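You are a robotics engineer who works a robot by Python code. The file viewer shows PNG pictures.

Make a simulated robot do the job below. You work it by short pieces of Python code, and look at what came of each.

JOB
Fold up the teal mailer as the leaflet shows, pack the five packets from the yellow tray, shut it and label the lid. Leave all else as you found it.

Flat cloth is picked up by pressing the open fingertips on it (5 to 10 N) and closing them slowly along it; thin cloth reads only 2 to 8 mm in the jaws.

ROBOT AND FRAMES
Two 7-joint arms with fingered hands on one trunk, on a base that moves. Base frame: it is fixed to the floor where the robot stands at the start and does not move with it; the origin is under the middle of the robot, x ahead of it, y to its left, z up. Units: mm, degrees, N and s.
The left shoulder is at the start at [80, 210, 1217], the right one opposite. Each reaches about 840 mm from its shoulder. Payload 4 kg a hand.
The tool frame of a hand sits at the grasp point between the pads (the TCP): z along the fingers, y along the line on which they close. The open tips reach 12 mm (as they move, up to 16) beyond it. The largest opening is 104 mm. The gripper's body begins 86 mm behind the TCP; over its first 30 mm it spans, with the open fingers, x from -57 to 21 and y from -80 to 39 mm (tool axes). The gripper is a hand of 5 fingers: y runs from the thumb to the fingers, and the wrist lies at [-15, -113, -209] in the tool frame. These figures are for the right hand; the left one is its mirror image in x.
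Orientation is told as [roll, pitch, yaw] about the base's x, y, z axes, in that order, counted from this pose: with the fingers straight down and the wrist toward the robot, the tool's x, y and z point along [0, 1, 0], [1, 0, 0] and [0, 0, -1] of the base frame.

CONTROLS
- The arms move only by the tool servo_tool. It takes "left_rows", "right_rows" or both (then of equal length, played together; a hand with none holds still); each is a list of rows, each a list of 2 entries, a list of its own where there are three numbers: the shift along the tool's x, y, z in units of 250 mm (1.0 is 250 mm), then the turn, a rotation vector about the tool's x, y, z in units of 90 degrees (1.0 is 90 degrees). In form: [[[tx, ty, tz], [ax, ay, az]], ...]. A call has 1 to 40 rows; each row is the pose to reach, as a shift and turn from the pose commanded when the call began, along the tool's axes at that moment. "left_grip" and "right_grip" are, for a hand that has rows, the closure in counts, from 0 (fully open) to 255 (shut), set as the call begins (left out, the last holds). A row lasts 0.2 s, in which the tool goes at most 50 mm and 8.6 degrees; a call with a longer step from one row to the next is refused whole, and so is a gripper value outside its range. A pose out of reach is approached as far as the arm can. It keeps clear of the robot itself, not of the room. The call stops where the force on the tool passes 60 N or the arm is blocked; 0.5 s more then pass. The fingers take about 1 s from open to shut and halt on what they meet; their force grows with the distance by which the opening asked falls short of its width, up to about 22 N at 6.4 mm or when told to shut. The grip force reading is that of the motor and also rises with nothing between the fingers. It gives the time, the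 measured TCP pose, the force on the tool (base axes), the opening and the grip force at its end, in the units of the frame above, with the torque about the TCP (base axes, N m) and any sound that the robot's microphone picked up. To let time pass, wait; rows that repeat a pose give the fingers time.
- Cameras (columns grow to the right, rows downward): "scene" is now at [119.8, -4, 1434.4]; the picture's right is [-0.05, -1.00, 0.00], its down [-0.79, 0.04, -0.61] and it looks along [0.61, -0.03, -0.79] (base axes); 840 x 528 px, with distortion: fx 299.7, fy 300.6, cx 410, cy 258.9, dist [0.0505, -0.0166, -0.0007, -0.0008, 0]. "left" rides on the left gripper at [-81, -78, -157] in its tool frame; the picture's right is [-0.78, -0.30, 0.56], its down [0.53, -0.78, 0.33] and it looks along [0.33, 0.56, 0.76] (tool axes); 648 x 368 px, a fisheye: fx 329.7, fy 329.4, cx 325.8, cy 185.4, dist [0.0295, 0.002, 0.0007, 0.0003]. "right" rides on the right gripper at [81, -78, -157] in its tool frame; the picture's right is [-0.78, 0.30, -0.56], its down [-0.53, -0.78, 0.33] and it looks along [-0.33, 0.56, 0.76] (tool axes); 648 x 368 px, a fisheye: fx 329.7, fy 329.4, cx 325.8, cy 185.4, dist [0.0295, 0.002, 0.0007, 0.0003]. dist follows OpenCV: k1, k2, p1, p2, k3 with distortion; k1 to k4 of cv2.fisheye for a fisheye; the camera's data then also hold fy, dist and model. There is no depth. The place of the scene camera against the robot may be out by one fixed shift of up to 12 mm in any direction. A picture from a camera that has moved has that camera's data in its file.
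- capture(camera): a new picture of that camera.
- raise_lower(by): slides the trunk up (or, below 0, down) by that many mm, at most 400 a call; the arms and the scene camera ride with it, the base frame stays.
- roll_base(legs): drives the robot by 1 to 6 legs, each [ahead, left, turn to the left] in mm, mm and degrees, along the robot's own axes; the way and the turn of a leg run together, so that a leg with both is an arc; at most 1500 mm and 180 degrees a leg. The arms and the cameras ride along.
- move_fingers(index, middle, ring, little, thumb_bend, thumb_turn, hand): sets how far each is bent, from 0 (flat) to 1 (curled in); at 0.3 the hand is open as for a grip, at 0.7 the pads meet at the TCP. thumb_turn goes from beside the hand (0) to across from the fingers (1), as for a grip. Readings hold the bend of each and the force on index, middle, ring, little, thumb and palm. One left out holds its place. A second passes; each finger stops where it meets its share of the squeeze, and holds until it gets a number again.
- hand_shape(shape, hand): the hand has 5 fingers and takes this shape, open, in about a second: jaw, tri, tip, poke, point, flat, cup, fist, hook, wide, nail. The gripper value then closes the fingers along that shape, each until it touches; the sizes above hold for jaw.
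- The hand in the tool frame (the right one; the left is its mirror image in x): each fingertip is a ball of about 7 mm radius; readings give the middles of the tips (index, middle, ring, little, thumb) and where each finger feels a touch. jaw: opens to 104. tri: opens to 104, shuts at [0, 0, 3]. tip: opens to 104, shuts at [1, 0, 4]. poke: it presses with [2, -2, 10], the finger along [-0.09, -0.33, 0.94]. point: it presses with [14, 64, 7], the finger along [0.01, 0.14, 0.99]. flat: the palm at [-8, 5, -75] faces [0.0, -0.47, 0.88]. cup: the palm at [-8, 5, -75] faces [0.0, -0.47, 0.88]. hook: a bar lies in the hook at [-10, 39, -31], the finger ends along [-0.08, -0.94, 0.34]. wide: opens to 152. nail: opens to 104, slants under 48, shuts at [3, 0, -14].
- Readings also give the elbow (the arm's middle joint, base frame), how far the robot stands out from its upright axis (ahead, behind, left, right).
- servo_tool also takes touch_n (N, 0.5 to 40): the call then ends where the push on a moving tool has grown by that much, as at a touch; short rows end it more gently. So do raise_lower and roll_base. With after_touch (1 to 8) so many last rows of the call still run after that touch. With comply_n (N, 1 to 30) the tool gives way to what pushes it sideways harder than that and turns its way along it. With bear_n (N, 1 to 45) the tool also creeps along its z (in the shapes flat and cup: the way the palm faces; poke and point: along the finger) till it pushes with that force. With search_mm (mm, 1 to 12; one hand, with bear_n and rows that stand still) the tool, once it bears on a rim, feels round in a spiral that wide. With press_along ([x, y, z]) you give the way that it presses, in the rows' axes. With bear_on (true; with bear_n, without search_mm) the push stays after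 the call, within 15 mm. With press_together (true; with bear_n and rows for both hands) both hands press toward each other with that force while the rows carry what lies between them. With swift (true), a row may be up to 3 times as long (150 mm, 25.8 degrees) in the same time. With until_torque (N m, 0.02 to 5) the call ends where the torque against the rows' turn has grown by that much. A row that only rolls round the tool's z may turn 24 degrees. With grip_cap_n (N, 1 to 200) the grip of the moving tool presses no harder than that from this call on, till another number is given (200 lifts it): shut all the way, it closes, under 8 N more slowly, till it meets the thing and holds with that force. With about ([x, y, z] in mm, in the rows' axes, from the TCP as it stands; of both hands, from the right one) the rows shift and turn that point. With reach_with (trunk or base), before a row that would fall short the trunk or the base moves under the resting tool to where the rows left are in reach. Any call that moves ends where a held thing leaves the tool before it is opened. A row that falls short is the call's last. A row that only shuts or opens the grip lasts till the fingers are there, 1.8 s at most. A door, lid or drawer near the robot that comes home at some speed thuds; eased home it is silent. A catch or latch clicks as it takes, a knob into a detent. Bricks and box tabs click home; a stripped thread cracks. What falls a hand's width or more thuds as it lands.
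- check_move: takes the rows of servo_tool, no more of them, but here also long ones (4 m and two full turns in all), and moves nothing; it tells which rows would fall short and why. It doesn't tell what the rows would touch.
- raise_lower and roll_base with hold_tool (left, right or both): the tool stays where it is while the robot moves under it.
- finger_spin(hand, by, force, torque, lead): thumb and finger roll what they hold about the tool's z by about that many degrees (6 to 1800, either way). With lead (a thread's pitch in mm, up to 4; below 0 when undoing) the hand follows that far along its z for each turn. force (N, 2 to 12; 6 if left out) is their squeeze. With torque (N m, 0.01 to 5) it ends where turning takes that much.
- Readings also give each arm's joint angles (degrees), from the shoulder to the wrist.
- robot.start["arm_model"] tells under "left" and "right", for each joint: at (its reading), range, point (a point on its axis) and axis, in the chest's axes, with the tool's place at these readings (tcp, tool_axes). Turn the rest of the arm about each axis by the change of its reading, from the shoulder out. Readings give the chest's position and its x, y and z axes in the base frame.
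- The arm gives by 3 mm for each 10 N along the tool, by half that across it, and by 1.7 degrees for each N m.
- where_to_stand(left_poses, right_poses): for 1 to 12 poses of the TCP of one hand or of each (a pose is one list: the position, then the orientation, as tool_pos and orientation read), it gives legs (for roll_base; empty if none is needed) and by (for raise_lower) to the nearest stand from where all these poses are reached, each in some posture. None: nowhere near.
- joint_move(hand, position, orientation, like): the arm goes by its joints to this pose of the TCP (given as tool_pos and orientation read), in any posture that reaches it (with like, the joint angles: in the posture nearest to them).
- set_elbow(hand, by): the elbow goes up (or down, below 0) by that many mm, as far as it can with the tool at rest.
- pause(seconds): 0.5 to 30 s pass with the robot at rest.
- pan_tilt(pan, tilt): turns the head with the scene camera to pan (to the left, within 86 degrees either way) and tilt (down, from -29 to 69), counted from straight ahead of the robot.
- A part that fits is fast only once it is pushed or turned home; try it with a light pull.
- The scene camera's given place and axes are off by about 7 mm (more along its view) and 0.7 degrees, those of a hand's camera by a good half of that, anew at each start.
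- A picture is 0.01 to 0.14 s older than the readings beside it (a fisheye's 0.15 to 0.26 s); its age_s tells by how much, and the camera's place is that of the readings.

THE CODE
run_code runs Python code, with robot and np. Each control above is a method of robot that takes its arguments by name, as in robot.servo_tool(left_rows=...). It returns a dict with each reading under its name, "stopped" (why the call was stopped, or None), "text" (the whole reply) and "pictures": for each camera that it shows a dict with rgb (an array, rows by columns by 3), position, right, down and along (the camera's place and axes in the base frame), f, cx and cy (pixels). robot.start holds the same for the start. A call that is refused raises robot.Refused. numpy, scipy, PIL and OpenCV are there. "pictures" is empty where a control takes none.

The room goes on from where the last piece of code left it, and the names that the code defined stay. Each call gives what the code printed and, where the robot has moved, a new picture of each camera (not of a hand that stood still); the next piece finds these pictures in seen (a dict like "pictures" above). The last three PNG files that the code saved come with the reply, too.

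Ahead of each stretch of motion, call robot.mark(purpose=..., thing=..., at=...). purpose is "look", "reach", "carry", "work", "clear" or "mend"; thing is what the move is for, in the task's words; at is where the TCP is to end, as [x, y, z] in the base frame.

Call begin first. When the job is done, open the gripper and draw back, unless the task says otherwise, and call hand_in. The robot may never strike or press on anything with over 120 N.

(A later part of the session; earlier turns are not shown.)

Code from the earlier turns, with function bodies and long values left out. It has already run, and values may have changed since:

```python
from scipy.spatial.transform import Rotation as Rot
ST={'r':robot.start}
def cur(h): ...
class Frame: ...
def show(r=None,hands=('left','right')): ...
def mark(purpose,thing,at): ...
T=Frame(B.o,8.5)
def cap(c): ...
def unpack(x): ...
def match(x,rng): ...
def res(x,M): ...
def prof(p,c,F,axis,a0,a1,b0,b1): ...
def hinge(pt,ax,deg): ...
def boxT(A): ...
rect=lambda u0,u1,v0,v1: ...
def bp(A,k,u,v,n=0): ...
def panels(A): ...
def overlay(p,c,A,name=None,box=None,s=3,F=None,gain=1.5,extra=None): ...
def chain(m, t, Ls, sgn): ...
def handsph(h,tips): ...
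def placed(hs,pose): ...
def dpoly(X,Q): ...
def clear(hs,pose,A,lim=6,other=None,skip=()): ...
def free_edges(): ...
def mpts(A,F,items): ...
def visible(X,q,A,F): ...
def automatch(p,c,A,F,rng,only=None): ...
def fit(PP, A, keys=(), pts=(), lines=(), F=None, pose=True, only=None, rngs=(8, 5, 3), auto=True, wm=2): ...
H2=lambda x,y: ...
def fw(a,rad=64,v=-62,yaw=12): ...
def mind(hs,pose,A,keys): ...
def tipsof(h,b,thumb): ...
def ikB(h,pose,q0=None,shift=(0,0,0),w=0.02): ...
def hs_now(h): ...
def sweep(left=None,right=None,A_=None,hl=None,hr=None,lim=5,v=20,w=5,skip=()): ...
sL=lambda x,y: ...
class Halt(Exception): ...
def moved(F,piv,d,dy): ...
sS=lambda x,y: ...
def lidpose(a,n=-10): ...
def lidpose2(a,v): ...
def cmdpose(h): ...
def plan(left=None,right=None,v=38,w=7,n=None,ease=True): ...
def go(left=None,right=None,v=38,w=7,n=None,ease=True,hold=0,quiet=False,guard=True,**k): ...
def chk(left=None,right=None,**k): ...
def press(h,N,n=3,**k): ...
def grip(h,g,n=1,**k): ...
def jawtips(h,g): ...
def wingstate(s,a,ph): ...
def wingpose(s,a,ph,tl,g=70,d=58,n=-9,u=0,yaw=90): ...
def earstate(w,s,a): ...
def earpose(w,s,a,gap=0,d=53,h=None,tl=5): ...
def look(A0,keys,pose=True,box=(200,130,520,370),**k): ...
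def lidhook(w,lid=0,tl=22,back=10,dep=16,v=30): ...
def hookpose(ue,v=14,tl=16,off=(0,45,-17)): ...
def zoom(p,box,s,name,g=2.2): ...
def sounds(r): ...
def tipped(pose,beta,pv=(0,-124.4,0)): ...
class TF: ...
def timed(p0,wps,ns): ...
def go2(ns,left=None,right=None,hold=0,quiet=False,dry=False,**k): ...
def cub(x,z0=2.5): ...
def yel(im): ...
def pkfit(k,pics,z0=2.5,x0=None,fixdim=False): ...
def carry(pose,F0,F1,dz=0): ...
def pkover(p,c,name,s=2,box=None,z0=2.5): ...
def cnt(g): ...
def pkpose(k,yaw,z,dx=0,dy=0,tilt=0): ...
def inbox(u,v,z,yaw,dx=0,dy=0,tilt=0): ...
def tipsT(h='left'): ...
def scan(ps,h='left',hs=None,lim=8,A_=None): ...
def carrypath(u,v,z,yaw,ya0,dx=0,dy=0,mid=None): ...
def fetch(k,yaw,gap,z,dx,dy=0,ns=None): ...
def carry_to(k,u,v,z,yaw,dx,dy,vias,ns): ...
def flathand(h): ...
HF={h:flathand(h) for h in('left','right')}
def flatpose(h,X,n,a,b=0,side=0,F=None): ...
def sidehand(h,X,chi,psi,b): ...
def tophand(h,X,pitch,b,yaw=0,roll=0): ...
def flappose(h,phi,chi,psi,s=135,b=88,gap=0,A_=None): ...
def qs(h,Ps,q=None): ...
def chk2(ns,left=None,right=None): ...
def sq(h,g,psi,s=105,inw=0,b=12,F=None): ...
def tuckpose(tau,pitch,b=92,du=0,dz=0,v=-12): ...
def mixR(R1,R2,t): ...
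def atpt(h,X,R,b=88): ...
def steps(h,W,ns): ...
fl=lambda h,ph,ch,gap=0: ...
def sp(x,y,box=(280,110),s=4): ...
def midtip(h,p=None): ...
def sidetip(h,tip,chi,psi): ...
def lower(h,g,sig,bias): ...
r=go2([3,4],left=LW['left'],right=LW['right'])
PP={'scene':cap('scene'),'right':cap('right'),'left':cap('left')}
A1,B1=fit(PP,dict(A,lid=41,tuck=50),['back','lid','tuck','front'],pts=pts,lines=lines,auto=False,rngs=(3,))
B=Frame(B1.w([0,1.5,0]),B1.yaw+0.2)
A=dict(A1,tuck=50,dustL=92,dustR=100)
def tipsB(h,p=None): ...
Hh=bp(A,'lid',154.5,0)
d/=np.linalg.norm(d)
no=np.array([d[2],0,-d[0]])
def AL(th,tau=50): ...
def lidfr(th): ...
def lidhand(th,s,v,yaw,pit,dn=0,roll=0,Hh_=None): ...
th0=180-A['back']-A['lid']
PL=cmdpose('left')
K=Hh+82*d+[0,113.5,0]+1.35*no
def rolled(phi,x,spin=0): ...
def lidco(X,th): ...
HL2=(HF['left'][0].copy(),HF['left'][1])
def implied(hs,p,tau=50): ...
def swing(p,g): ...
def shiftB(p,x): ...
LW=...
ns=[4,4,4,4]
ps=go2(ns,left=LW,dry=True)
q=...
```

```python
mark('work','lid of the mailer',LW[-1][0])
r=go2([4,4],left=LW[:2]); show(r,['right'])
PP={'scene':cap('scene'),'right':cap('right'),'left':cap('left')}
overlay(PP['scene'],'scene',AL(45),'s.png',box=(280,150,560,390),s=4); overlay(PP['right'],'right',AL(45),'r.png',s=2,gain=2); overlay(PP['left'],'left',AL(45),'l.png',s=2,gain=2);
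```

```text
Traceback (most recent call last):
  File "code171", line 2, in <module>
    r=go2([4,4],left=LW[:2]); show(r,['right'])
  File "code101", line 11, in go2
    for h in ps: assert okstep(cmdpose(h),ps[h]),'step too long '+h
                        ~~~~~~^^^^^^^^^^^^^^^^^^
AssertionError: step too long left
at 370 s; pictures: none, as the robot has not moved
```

```python
r=go2([4,5],left=LW[:2]); show(r,['right'])
PP={'scene':cap('scene'),'right':cap('right'),'left':cap('left')}
overlay(PP['scene'],'scene',AL(45),'s.png',box=(280,150,560,390),s=4); overlay(PP['right'],'right',AL(45),'r.png',s=2,gain=2); overlay(PP['left'],'left',AL(45),'l.png',s=2,gain=2);
```

```text
t 372.1 stopped: None
left B [-71.1  93.  141. ] rpyB [-49.3   4.7  -2.1] F [1.7 4.7 1.8] gap 96.4 ff [0.0, 3.3, 0.5, 0.0, 0.1, 0.0]
   idx [ 26.2 100.6 158.4] mid [ 36.9 112.5 137.4] thumb [ -9.  100.  196.8] q [-77. -25.  68. 129.  46. -64.  45.]
  >> left_touch: [-, [13.0, 90.1, -28.6], [28.5, 98.4, -19.9], -, -]
  >> right_touch: [[11.7, 92.4, -19.3], [-11.1, 102.9, -13.6], [-33.1, 95.4, -18.7], -, -]
t 372.1 stopped: None
right B [-61.  -41.7 151.3] rpyB [ 85.8   9.8 -31.1] F [-0.2 -4.8  0.8] gap 95.9 ff [2.4, 1.7, 0.7, 0.0, 0.0, 0.1]
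   idx [   8.9 -111.3  149. ] mid [  16.5 -110.7  124.1] thumb [ -28.8 -111.9  185.3] q [ 23. -34. -13. 122.  70. -40.  14.]
  >> left_touch: [-, [13.0, 90.1, -28.6], [28.5, 98.4, -19.9], -, -]
  >> right_touch: [[11.7, 92.4, -19.3], [-11.1, 102.9, -13.6], [-33.1, 95.4, -18.7], -, -]
at 372 s; pictures: scene, right, left, s.png, r.png, l.png
```

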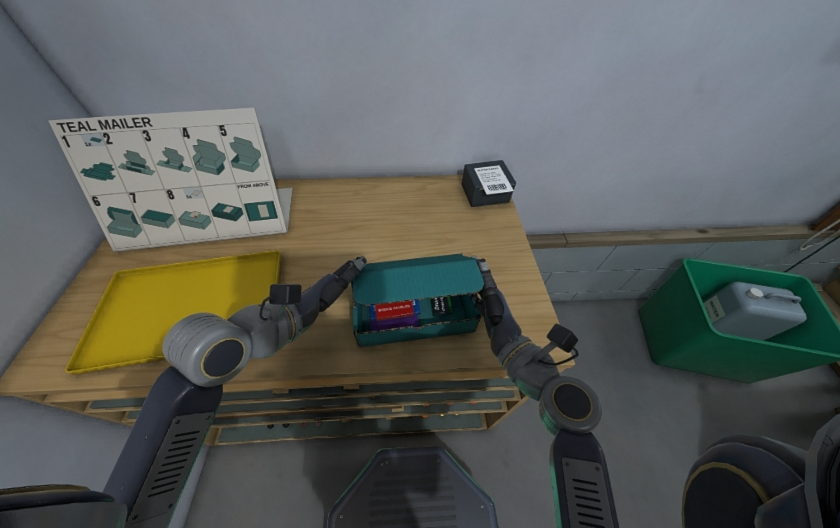

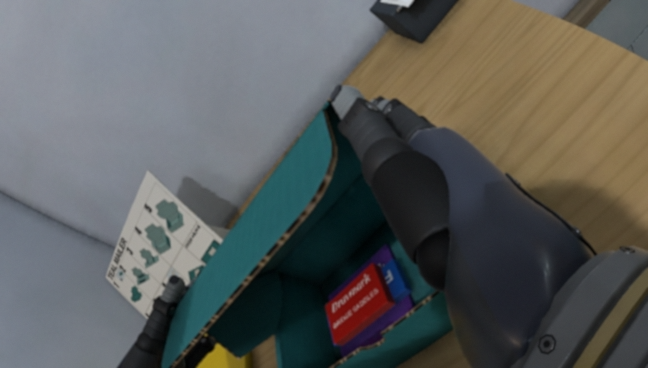

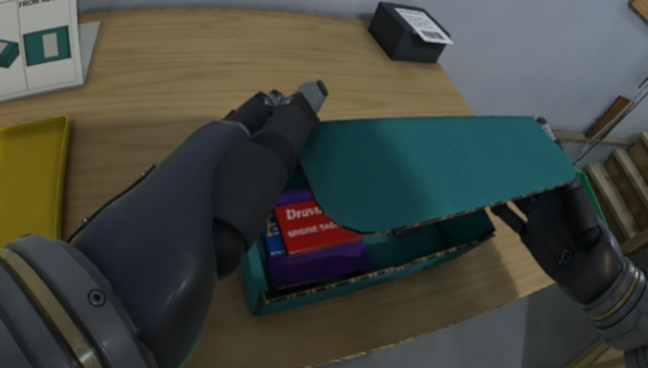

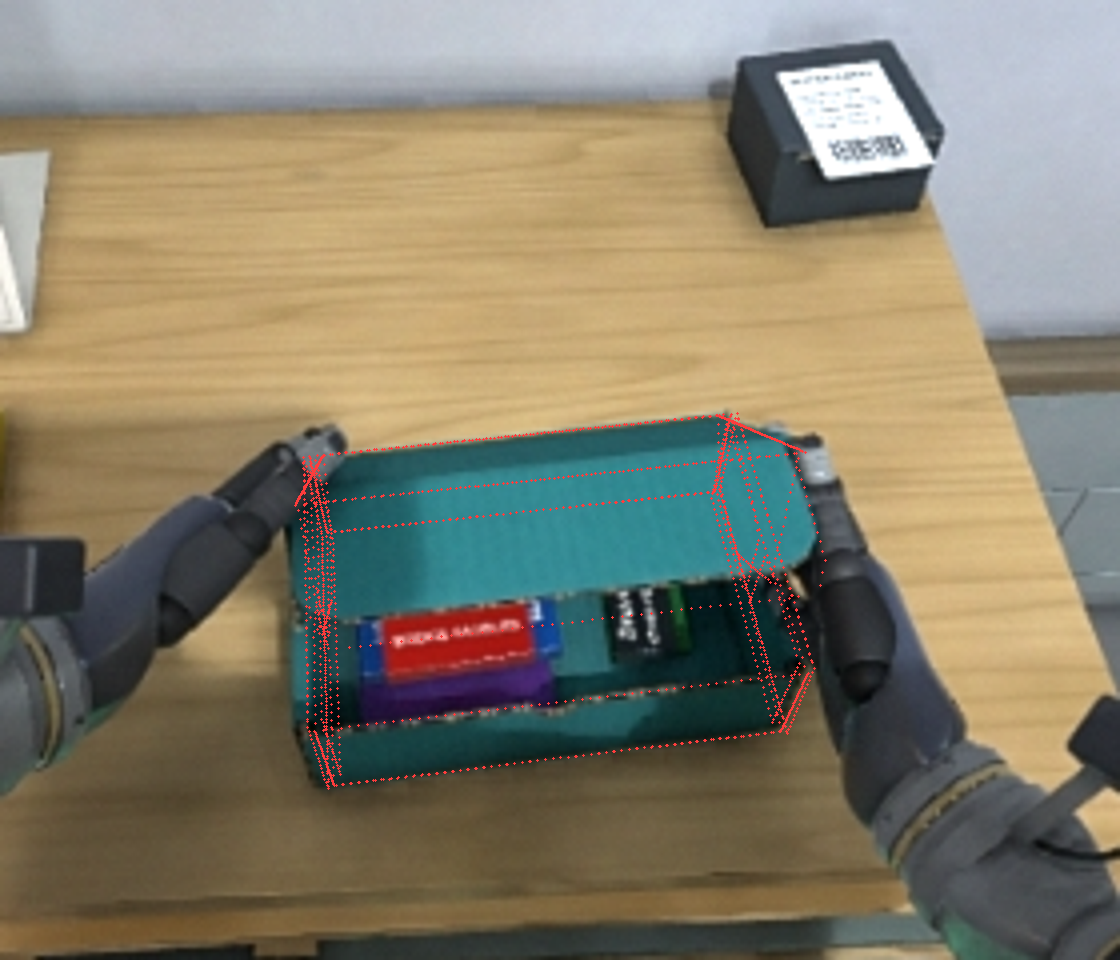

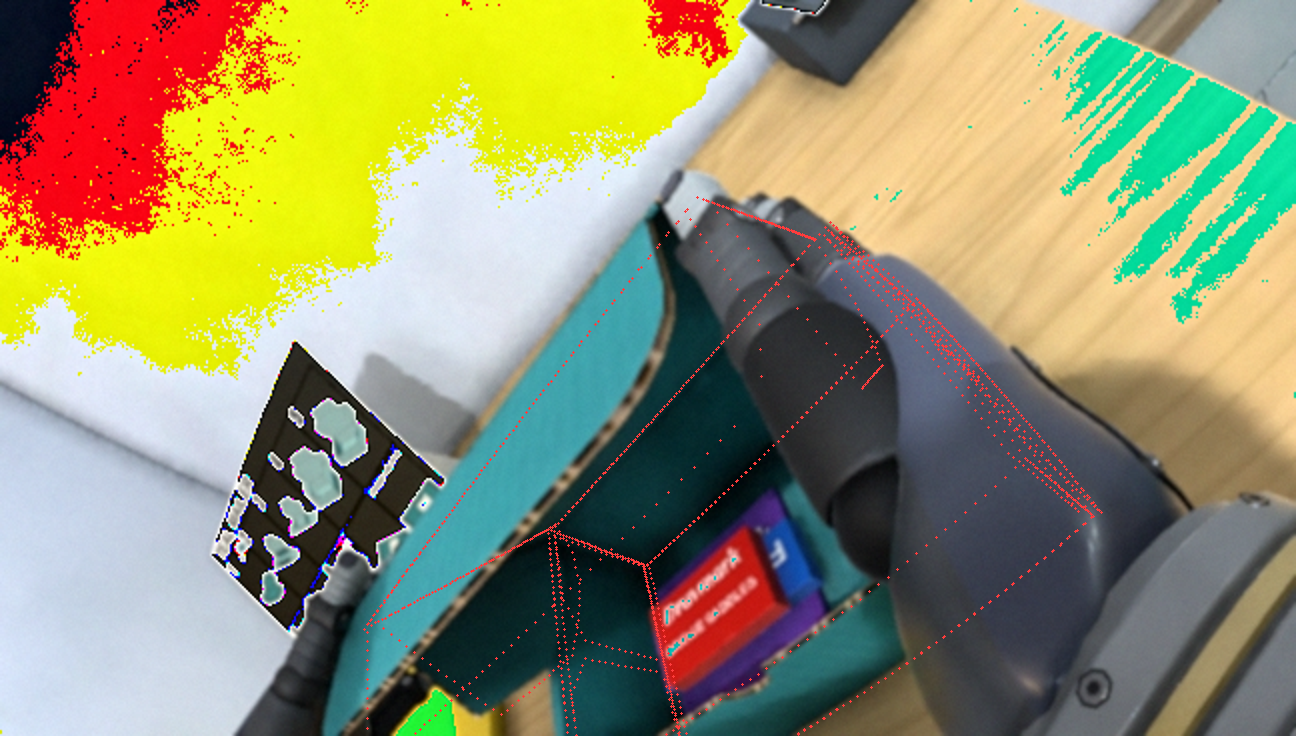

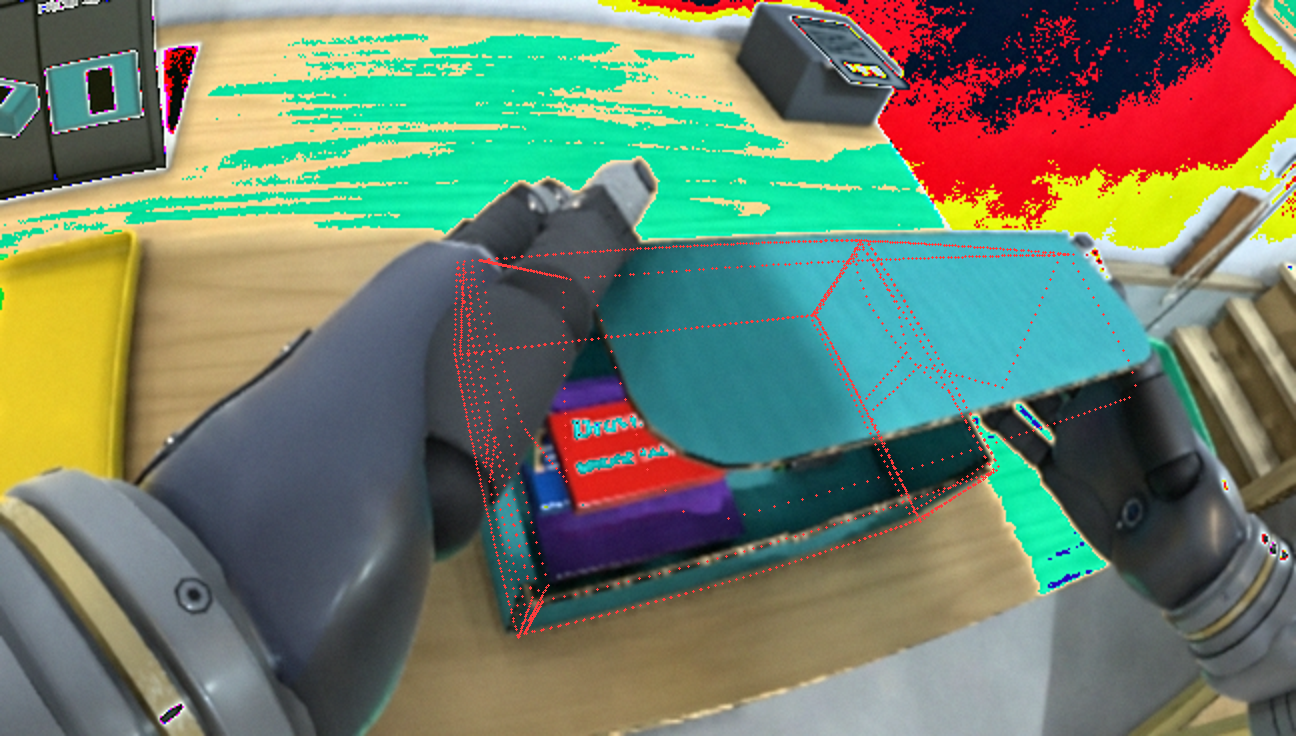

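```python
zoom(PP['right'],(170,240,370,368),6,'z1.png',g=3.5)
zoom(PP['scene'],(335,250,395,355),9,'z2.png',g=2.6)
zoom(PP['scene'],(440,245,500,340),9,'z3.png',g=3.0)
print(ST['r']['left_elbow'],T.l(ST['r']['left_elbow']))
```

```text
[150.7, 303.0, 930.3] [-502.   341.5  130.3]
at 372 s; pictures: z1.png, z2.png, z3.png
```

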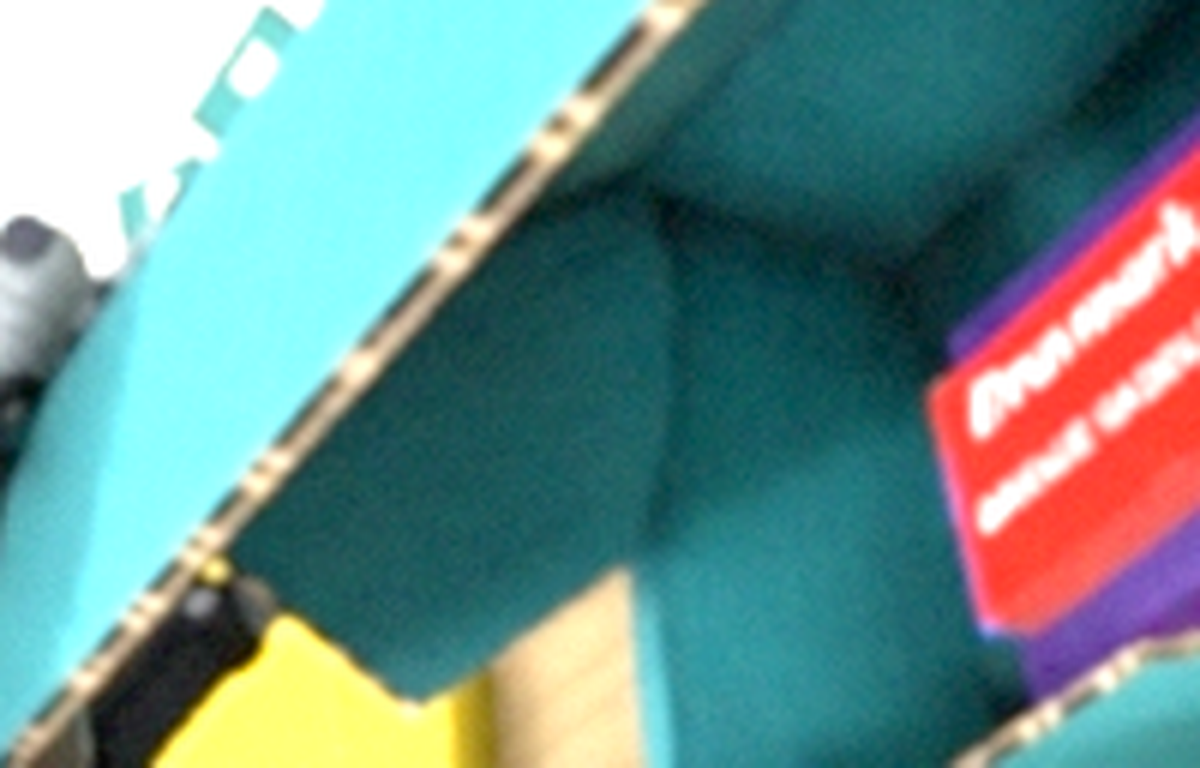

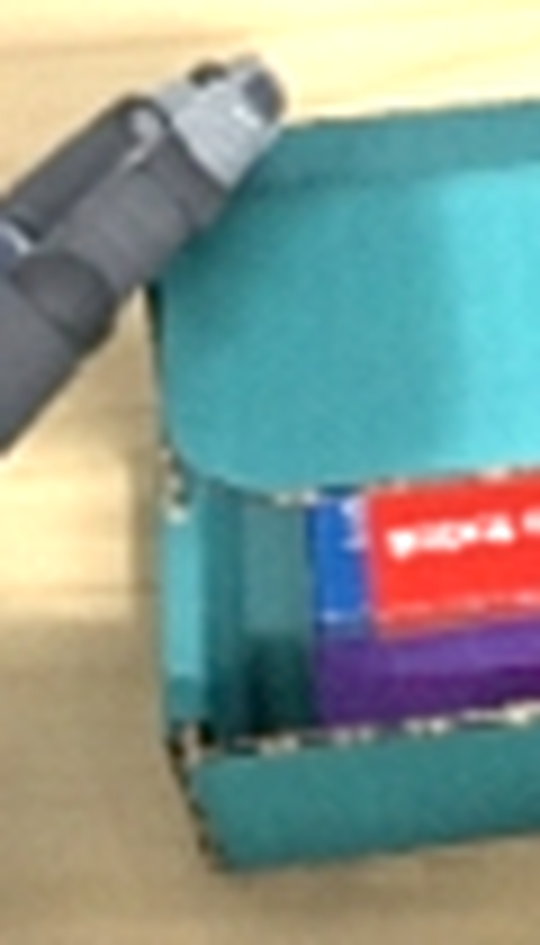

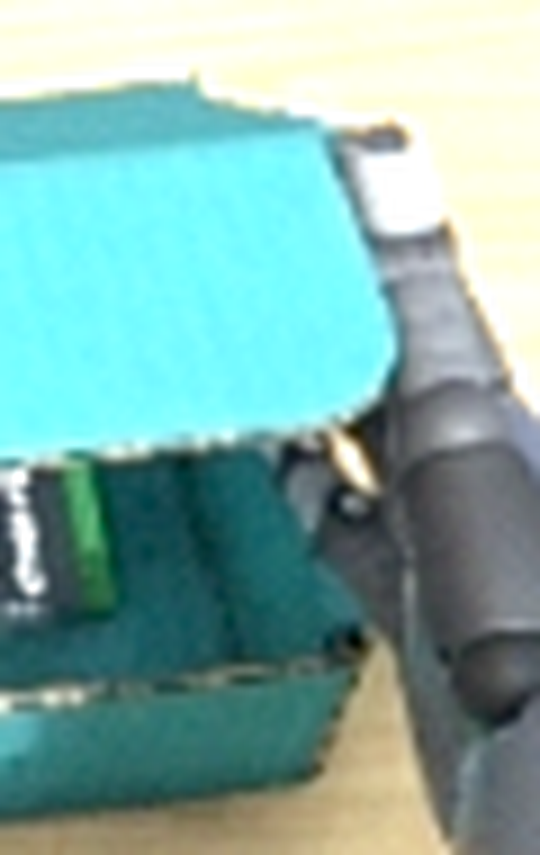

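```python
L2=shiftB(LW[2],[0,1,0]); B=Frame(B.w([0,4,0]),B.yaw)
L3=lidhand(36,78,58,45,8)
steps('left',[L2,L3],[5,4]); chk2([5,4],left=[L2,L3])
r=go2([5,4],left=[L2,L3]); show(r,['right']); print(lidco(tipsB('left'),36))
PP={'scene':cap('scene'),'right':cap('right'),'left':cap('left')}
overlay(PP['scene'],'scene',AL(36),'s.png',box=(280,150,560,390),s=4); overlay(PP['right'],'right',AL(36),'r.png',s=2,gain=1.9); overlay(PP['left'],'left',AL(36),'l.png',s=2,gain=1.9);
```

```text
[(1, np.float64(2.1)), (3, np.float64(5.2)), (4, np.float64(6.8)), (4, np.float64(6.9)), (3, np.float64(5.7)), (5, np.float64(6.4)), (6, np.float64(7.9)), (6, np.float64(6.7)), (2, np.float64(2.9))]
[5 9] every row is in reach
t 377.4 stopped: None
left B [-69.6 114.4 130.4] rpyB [-24.8   6.2 -42.1] F [ 1.9 -0.1  1. ] gap 96.4 ff [0.0, 0.0, 0.0, 0.0, 2.0, 0.0]
   idx [  2.6  48.8 147.6] mid [ 21.5  56.8 132. ] thumb [-34.1  59.7 183. ] q [  42.   26.  -46.  114.   54. -102.    4.]
  >> left_touch: [-, -, -, -, [-45.1, 56.6, -38.6]]
t 377.4 stopped: None
right B [-61.8 -42.7 150.8] rpyB [ 85.9  10.2 -30.1] F [0.4 0.2 0.3] gap 95.9 ff [0.0, 0.0, 0.0, 0.1, 0.0, 0.0]
   idx [   9.3 -111.1  147.8] mid [  16.5 -112.5  123. ] thumb [ -30.1 -111.9  183.9] q [ 23. -34. -13. 122.  70. -41.  15.]
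  >> left_touch: [-, -, -, -, [-45.1, 56.6, -38.6]]
[[105.  12.  49.]
 [ 80.  10.  57.]
 [ 72.  11.  78.]
 [ 74.  16. 112.]
 [155.  19.  60.]]
at 377 s; pictures: scene, right, left, s.png, r.png, l.png
```

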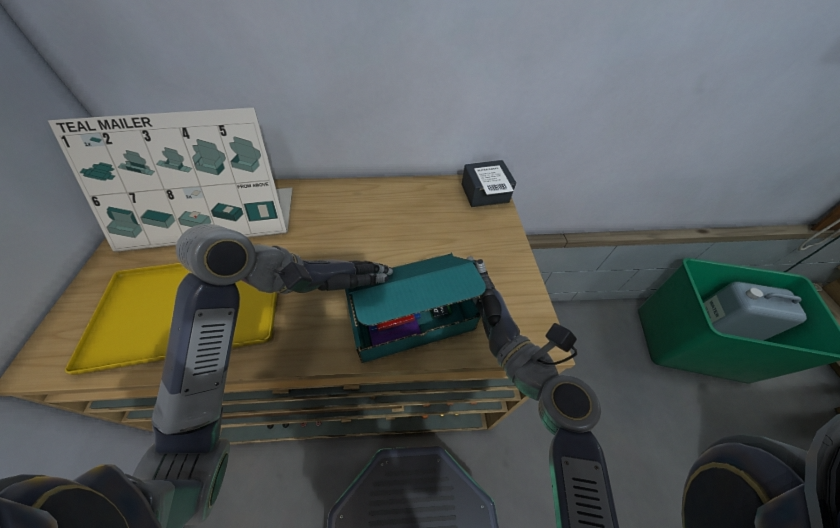

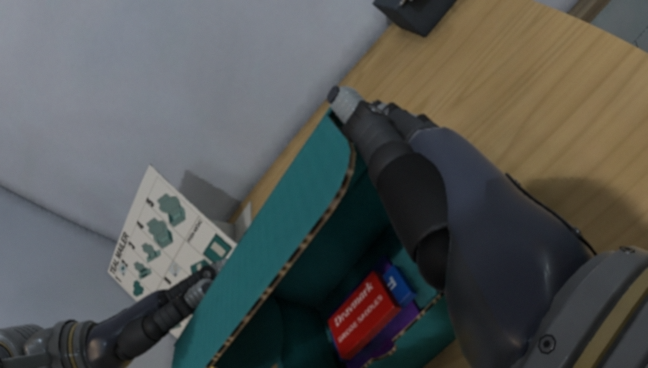

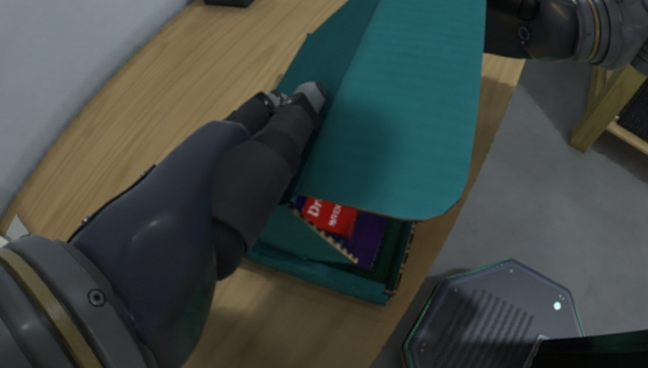

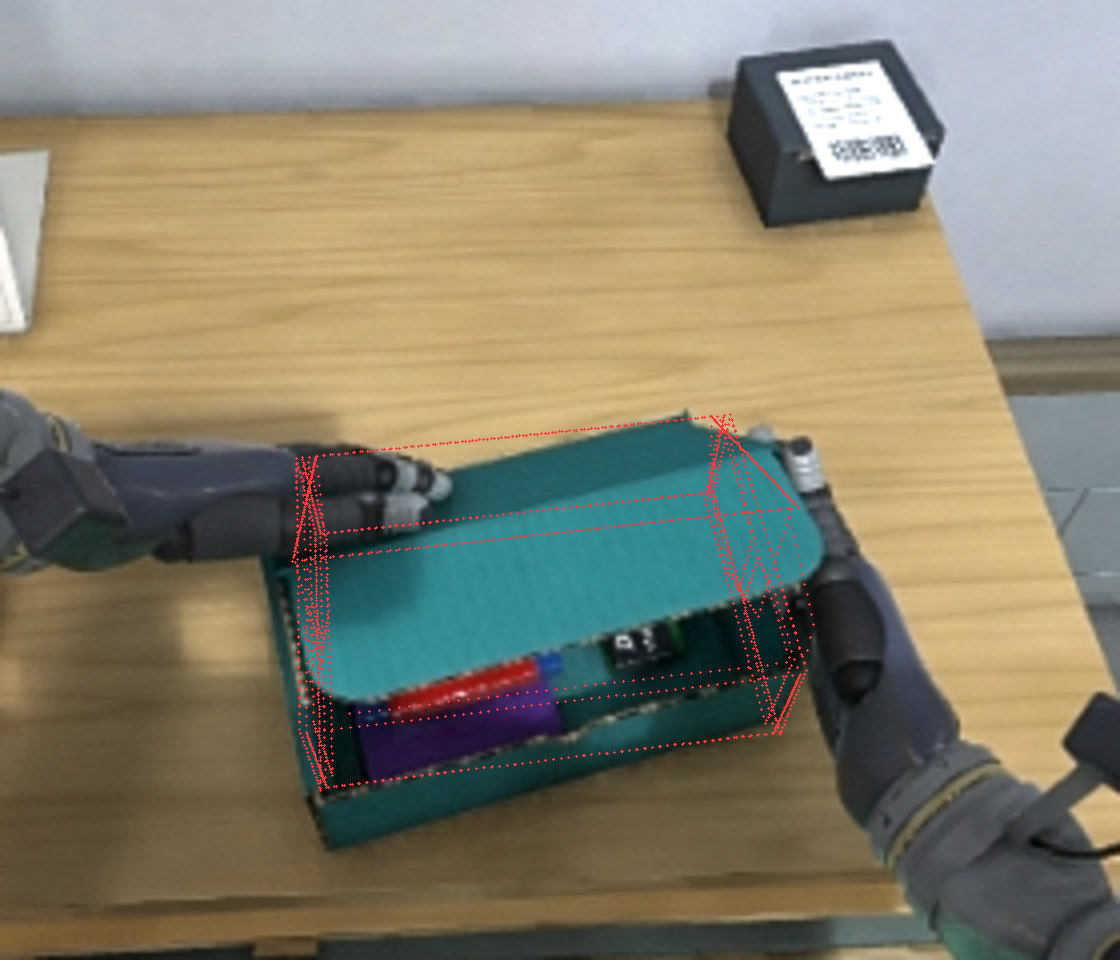

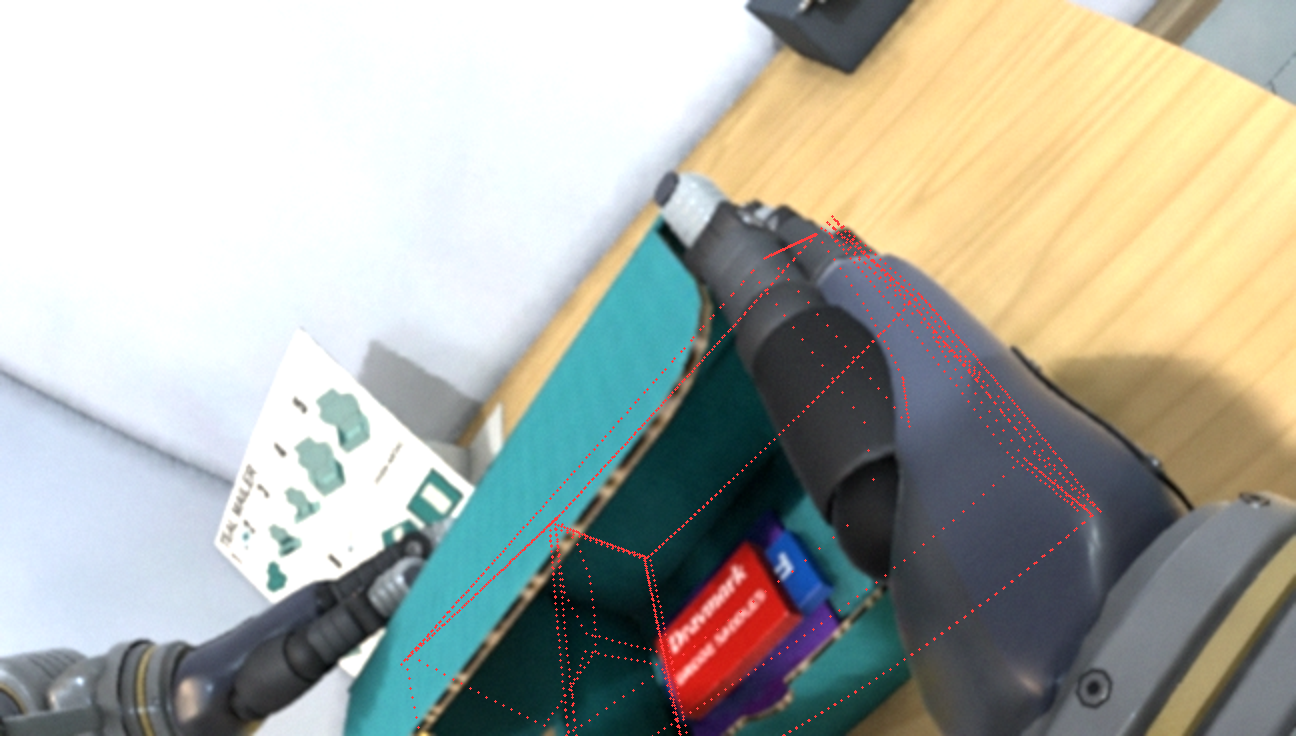

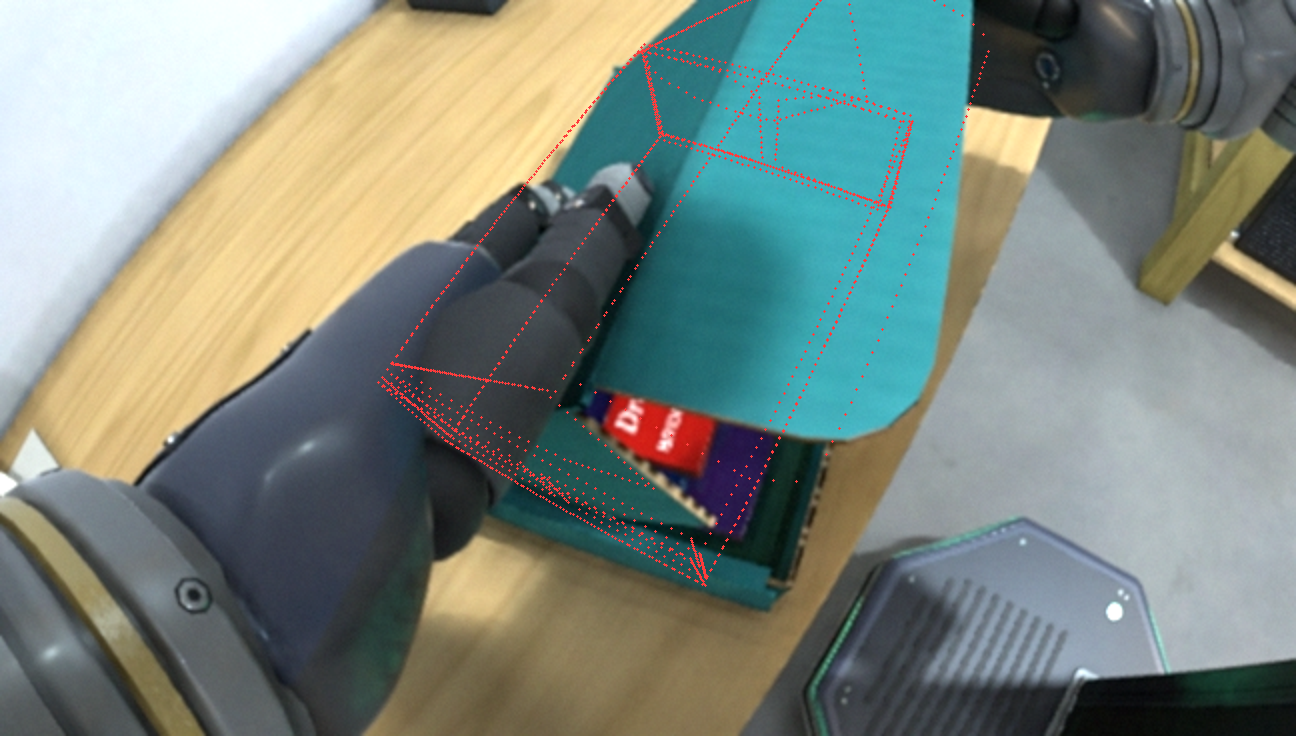

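```python
zoom(PP['scene'],(330,240,510,370),6,'z1.png',g=2.2)
bx=(280,150)
pts=[('scene','lid',(310,-112.2),sp(776,446,bx)),('scene','front',(-79.3,119.8),sp(330,849,bx)),('scene','front',(-154.5,119.8),sp(320,798,bx)),('scene','lid',(154.5,-112.2),sp(690,420,bx)),
     ('left','front',(-154.5,119.8),(394,293)),('left','tuck',(310,107.3),(297,193))]
lines=[('scene','front',(-154.5,-119.8),(-154.5,119.8),sp(450,765,bx)),('scene','front',(-154.5,-119.8),(-154.5,119.8),sp(700,692,bx)),('scene','front',(-79.3,-119.8),(-79.3,119.8),sp(700,746,bx)),
 ('scene','tuck',(378,-92),(378,92),sp(400,692,bx)),('scene','tuck',(378,-92),(378,92),sp(750,596,bx)),('scene','lid',(310,-92),(310,92),sp(450,530,bx)),
 ('right','front',(-154.5,-119.8),(-154.5,119.8),(420,316)),('right','tuck',(378,-92),(378,92),(280,265)),('left','tuck',(378,-92),(378,92),(479,100))]
B0=Frame(B.w([-18,3,0]),B.yaw+9)
A1,B1=fit(PP,dict(A,lid=46,tuck=50),['back','lid','tuck'],pts=pts,lines=lines,auto=False,rngs=(3,),F=B0)
overlay(PP['scene'],'scene',A1,'s.png',box=(280,150,560,390),s=4,F=B1); overlay(PP['left'],'left',A1,'l.png',s=2,F=B1,gain=1.9);
print(T.l(B1.w([[-80,123,0],[-80,-123,0]])))
```

```text
fit: shift [4.3 8.2 0.6] T pose [-91.5  -3.7] 14.0 {'back': 91, 'lid': 43, 'tuck': 39} n {'scene': 0, 'right': 0, 'left': 0} rms 2.60 [ 0.3  0.6  1.1  0.7 -1.2  1.  -6.   0.4 -0.1 -0.3 -0.1 -0.1 -0.5 -0.2 -0.6 -1.6 -1.4  0.1  0.2  0.2  0.2]
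[[-198.9   96.2    0. ]
 [-139.3 -142.4    0. ]]
at 377 s; pictures: z1.png, s.png, l.png
```

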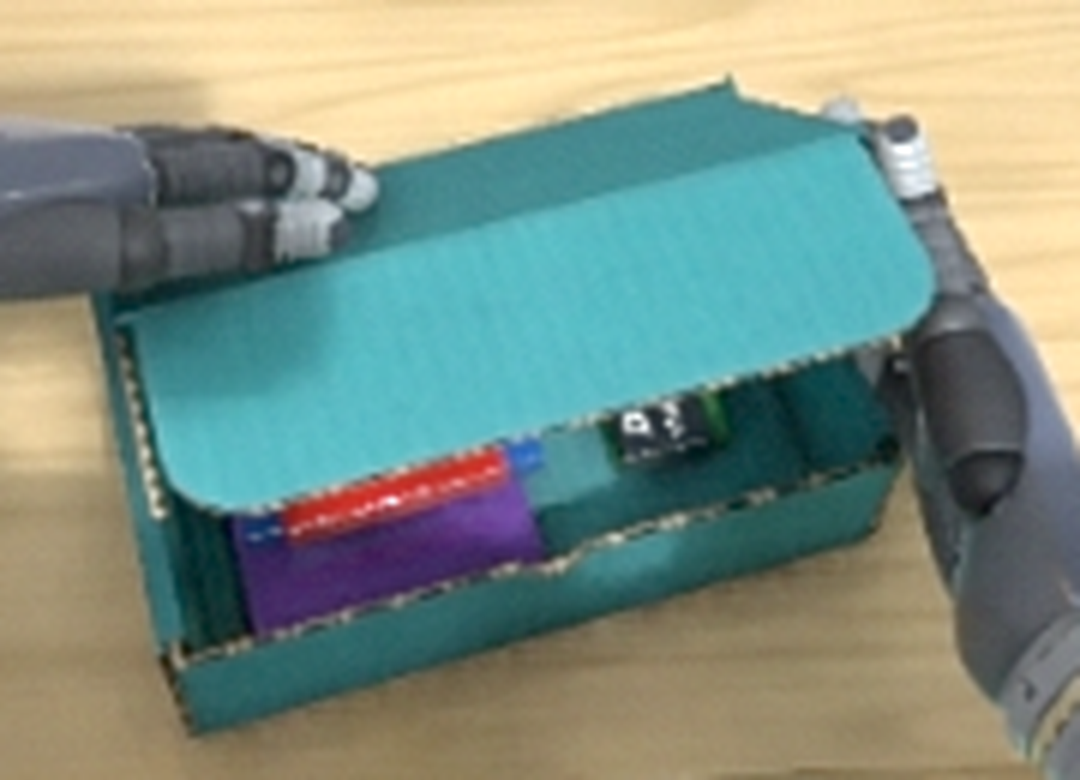

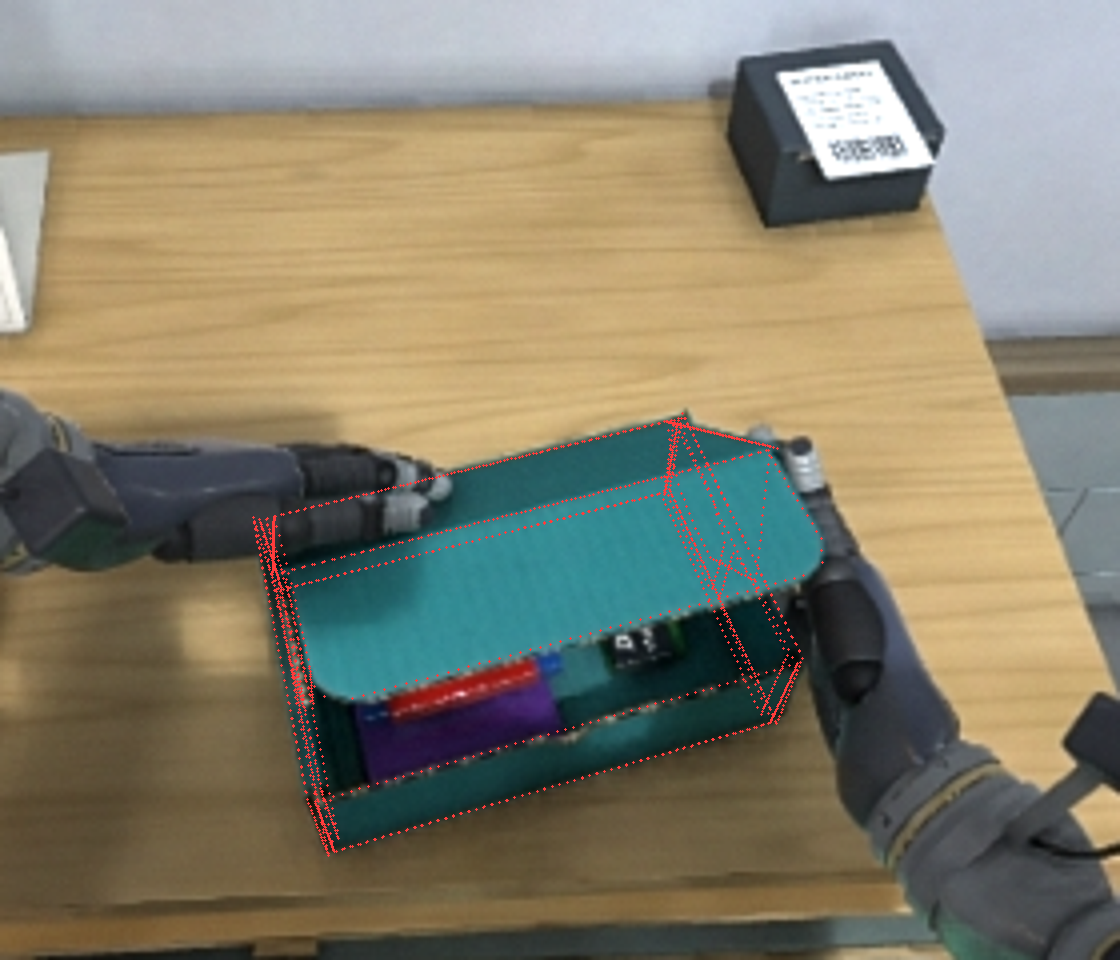

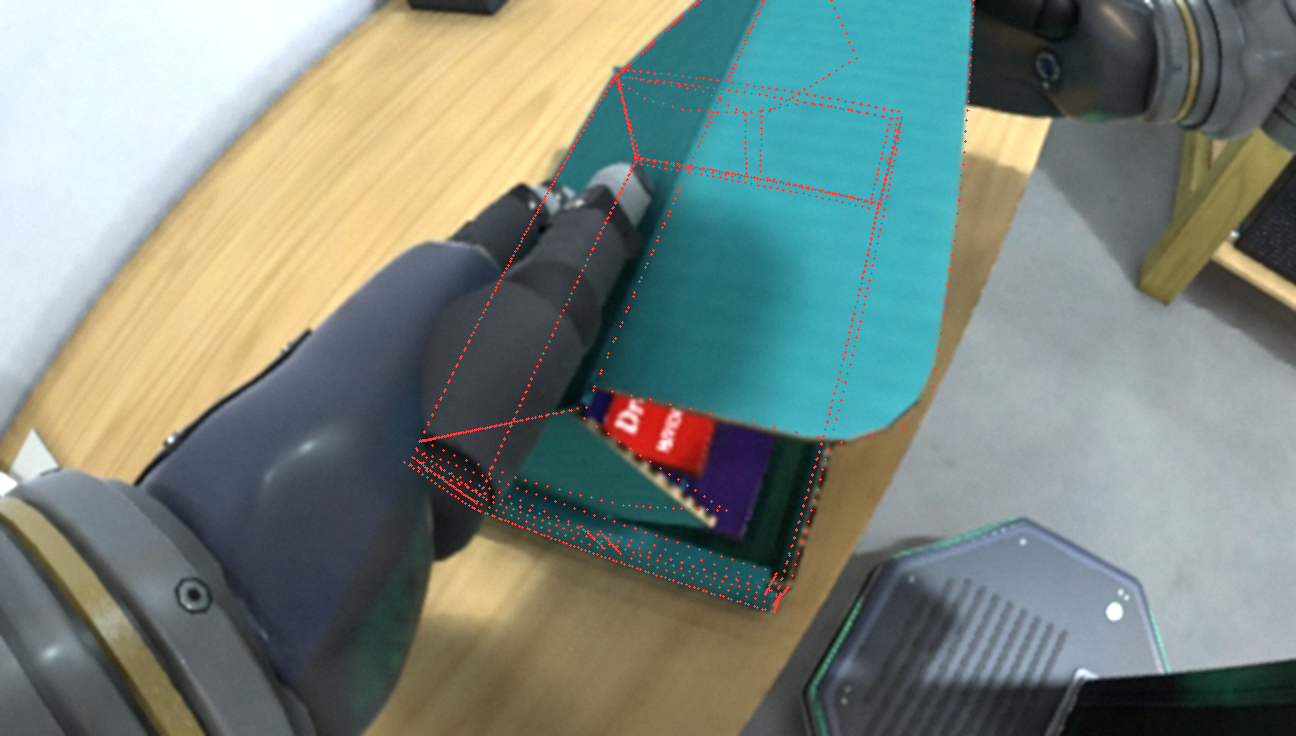

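```python
B=B1; A=dict(A1,dustL=88,dustR=90); Hh=bp(A,'lid',154.5,0); th0=180-A['back']-A['lid']; print(Hh,th0,A['front'])
print(lidco(tipsB('left'),th0)); p,R=cur('left'); print('touch',lidco(B.l(p+R@np.array(ST['r']['left_touch'][4]))[None],th0))
print(tipsB('right'))
HR2=(HF['right'][0].copy(),HF['right'][1])
for i,nm in enumerate(HR2[1]):
    if nm=='palm': HR2[0][i,3]-=5
RINGR=np.array([-33,97.5,-23.5])
def tuckR(th,tau,t=46,v=25,yaw=33,pit=20,gap=0,roll=0):
    X=bp(AL(th,tau),'tuck',310+t,v,-(8.35+gap)); R=tophand('right',[0,0,0],pit,0,yaw,roll)[1]
    return B.w(X)-R@RINGR,R
seq=[(46,39,14,18),(46,39,0,18),(41,62,0,20),(33,88,0,20),(28,106,0,20),(21,106,0,20)]
for yaw in (25,33,42):
    q=None
    for th,tau,gp,pit in seq:
        p=tuckR(th,tau,yaw=yaw,pit=pit,gap=gp); q,e=ikB('right',p,q)
        print(yaw,th,tau,np.round(B.l(p[0])),np.round(q),round(e,1),clear(HR2,p,AL(th,tau),lim=4))
```

```text
[77.8  0.  76.5] 45.89177760397931 87.54837362264952
[[ 89.  11.  34.]
 [ 64.  14.  38.]
 [ 53.  19.  58.]
 [ 52.  27.  91.]
 [138.  11.  50.]]
touch [[139.   2.  46.]]
[[   3.6 -125.2  147.8]
 [  10.4 -127.8  123. ]
 [  -3.2 -130.6  102.3]
 [ -29.9 -119.2   86.2]
 [ -35.4 -119.4  183.9]]
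25 46 39 [-170.   16.  175.] [  -9.    1.  -29.  147.    1. -102.    0.] 16.4 {}
25 46 39 [-172.   16.  162.] [-16.  -7. -22. 147.  -1. -94.  -3.] 13.5 {'tuck:ring2': 4, 'tuck:middle2': 0, 'tuck:middle3': -3, 'tuck:ring3': 1, 'tuck:index3': -1}
25 41 62 [-184.   16.  132.] [-20. -20. -18. 147.  -3. -83.  -5.] 5.9 {'tuck:middle3': -2, 'tuck:ring3': 1}
25 33 88 [-184.   16.   91.] [-21. -31. -14. 143.  -1. -68.  -8.] 0.0 {'tuck:middle3': 0, 'tuck:ring3': 0}
25 28 106 [-176.   16.   69.] [-21. -31. -13. 138.   1. -63. -10.] 0.0 {'tuck:middle3': 1, 'tuck:ring3': 0}
25 21 106 [-178.   16.   50.] [-21. -34. -12. 136.   1. -57. -11.] 0.0 {'front:middle3': -1, 'front:ring3': 3, 'tuck:middle3': 2, 'tuck:ring3': 0}
33 46 39 [-168.    3.  175.] [   3.    1.  -24.  147.   20. -104.  -13.] 11.6 {}
33 46 39 [-170.    3.  162.] [ -1.  -7. -19. 147.  18. -98. -18.] 9.0 {'tuck:ring2': 4, 'tuck:middle2': 0, 'tuck:middle3': -3, 'tuck:ring3': 1, 'tuck:index3': -1}
33 41 62 [-182.    2.  132.] [ -4. -19. -17. 147.  15. -88. -24.] 3.1 {'tuck:middle3': -1, 'tuck:ring3': 1}
33 33 88 [-182.    2.   91.] [ -5. -30. -13. 142.  17. -74. -32.] 0.0 {'tuck:middle3': 2, 'tuck:ring3': 0}
33 28 106 [-173.    2.   69.] [ -5. -30. -12. 138.  18. -70. -34.] 0.0 {'tuck:ring3': 0}
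33 21 106 [-176.    2.   50.] [ -5. -33. -11. 135.  20. -65. -37.] 0.0 {'front:middle3': 0, 'front:ring3': 3, 'tuck:ring3': 0}
42 46 39 [-163.  -12.  175.] [  16.    3.  -23.  146.   37. -108.  -24.] 0.0 {}
42 46 39 [-165.  -12.  162.] [  17.   -3.  -23.  145.   34. -105.  -30.] 0.0 {'tuck:ring2': 4, 'tuck:middle2': -1, 'tuck:middle3': -4, 'tuck:ring3': 1, 'tuck:index3': 2}
42 41 62 [-177.  -13.  132.] [ 15. -13. -21. 144.  30. -99. -38.] 0.0 {'tuck:middle3': 0, 'tuck:ring3': 1}
42 33 88 [-177.  -13.   91.] [ 15. -24. -18. 140.  29. -89. -49.] 0.0 {'tuck:ring3': 0}
42 28 106 [-168.  -13.   69.] [ 15. -25. -17. 135.  30. -84. -52.] 0.0 {'tuck:ring3': 0}
42 21 106 [-171.  -13.   50.] [ 15. -28. -16. 133.  30. -80. -56.] 0.0 {'front:middle3': 1, 'front:ring3': 3, 'tuck:little3': 3, 'tuck:ring3': 0}
at 377 s; pictures: none, as the robot has not moved
```

```python
PL=cur('left'); XT=B.l(PL[0]+PL[1]@np.array(ST['r']['left_fingertips'][4])); XI=tipsB('left')[0]
def Lat(th,lag=0,ds=0,dn=0):
    # rigid swing with the lid; hand turned back by lag about the index tip
    p=swing(PL,th0-th); d_,n_=lidfr(th); X=p[0]+p[1]@np.array(ST['r']['left_fingertips'][0])
    M=B.R@Rot.from_euler('y',lag,degrees=True).as_matrix()@B.R.T
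    return X+M@(p[0]-X)+B.R@(ds*d_+dn*n_),M@p[1]
for lag in (0,6,10,14,18): print(lag,lidco(tipsB('left',Lat(30,lag)),30).tolist())
for dz in (70,110):
    q=None
    for th,tau,gp,pit in seq:
        p=tuckR(th,tau,yaw=36,pit=pit,gap=gp,v=20); q,e=ikB('right',p,q,shift=(0,0,dz)); print(dz,'R',th,np.round(q),round(e,1))
    q=None
    for th,lag in ((46,0),(35,10),(20,12),(0,14)):
        p=Lat(th,lag); q,e=ikB('left',p,q,shift=(0,0,dz)); print(dz,'L',th,np.round(q),round(e,1),clear(HL2,p,AL(th,100),lim=6,skip=('lid',),other=(HR2,tuckR(max(th,21),100,yaw=36,v=20))))
    print('R now',np.round(ikB('right',cur('right'),shift=(0,0,dz))[0]))
```

```text
0 [[89.0, 11.0, 34.0], [64.0, 14.0, 38.0], [53.0, 19.0, 58.0], [52.0, 27.0, 91.0], [138.0, 11.0, 50.0]]
6 [[89.0, 11.0, 34.0], [63.0, 11.0, 38.0], [53.0, 15.0, 58.0], [50.0, 23.0, 91.0], [138.0, 16.0, 50.0]]
10 [[89.0, 11.0, 34.0], [63.0, 10.0, 38.0], [52.0, 13.0, 58.0], [49.0, 20.0, 91.0], [137.0, 19.0, 50.0]]
14 [[89.0, 11.0, 34.0], [64.0, 8.0, 38.0], [52.0, 10.0, 58.0], [49.0, 18.0, 91.0], [137.0, 22.0, 50.0]]
18 [[89.0, 11.0, 34.0], [64.0, 6.0, 38.0], [53.0, 8.0, 58.0], [48.0, 15.0, 91.0], [136.0, 26.0, 50.0]]
70 R 46 [ -2. -23.  -9. 142.  26. -81. -36.] 0.0
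70 R 46 [ -2. -26.  -8. 140.  26. -77. -38.] 0.0
70 R 41 [ -3. -31.  -8. 137.  25. -72. -42.] 0.0
70 R 33 [ -3. -35.  -7. 130.  28. -63. -48.] 0.0
70 R 28 [ -3. -33.  -7. 126.  29. -60. -50.] 0.0
70 R 21 [ -3. -34.  -6. 122.  31. -56. -52.] 0.0
70 L 46 [ 46.  14. -49. 108.  46. -96. -10.] 0.0 {'other:thumb3-ring3': 53}
70 L 35 [ 48.   9. -50. 110.  42. -95. -14.] 0.0 {'other:thumb3-ring3': 60}
70 L 20 [ 46. -10. -42. 115.  29. -85. -36.] 0.0 {'other:thumb3-ring3': 60}
70 L 0 [ 40. -27. -29. 112.  32. -61. -66.] 0.0 {'other:thumb3-middle3': 21}
R now [ 26. -32. -12. 108.  85. -41.  -4.]
110 R 46 [ -6. -29.  -5. 136.  28. -70. -41.] 0.0
110 R 46 [ -6. -31.  -5. 134.  29. -67. -43.] 0.0
110 R 41 [ -6. -34.  -5. 131.  28. -62. -46.] 0.0
110 R 33 [ -7. -36.  -4. 123.  31. -55. -51.] 0.0
110 R 28 [ -7. -34.  -4. 118.  33. -52. -53.] 0.0
110 R 21 [ -7. -34.  -4. 115.  34. -49. -56.] 0.0
110 L 46 [ 46.   9. -48. 103.  42. -92. -18.] 0.0 {'other:thumb3-ring3': 53}
110 L 35 [ 48.   3. -48. 105.  38. -91. -22.] 0.0 {'other:thumb3-ring3': 60}
110 L 20 [ 46. -13. -39. 109.  29. -79. -43.] 0.0 {'other:thumb3-ring3': 60}
110 L 0 [ 41. -27. -28. 105.  36. -56. -73.] 0.0 {'other:thumb3-middle3': 21}
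R now [ 31. -31. -14.  99.  91. -44. -14.]
at 377 s; pictures: none, as the robot has not moved
```

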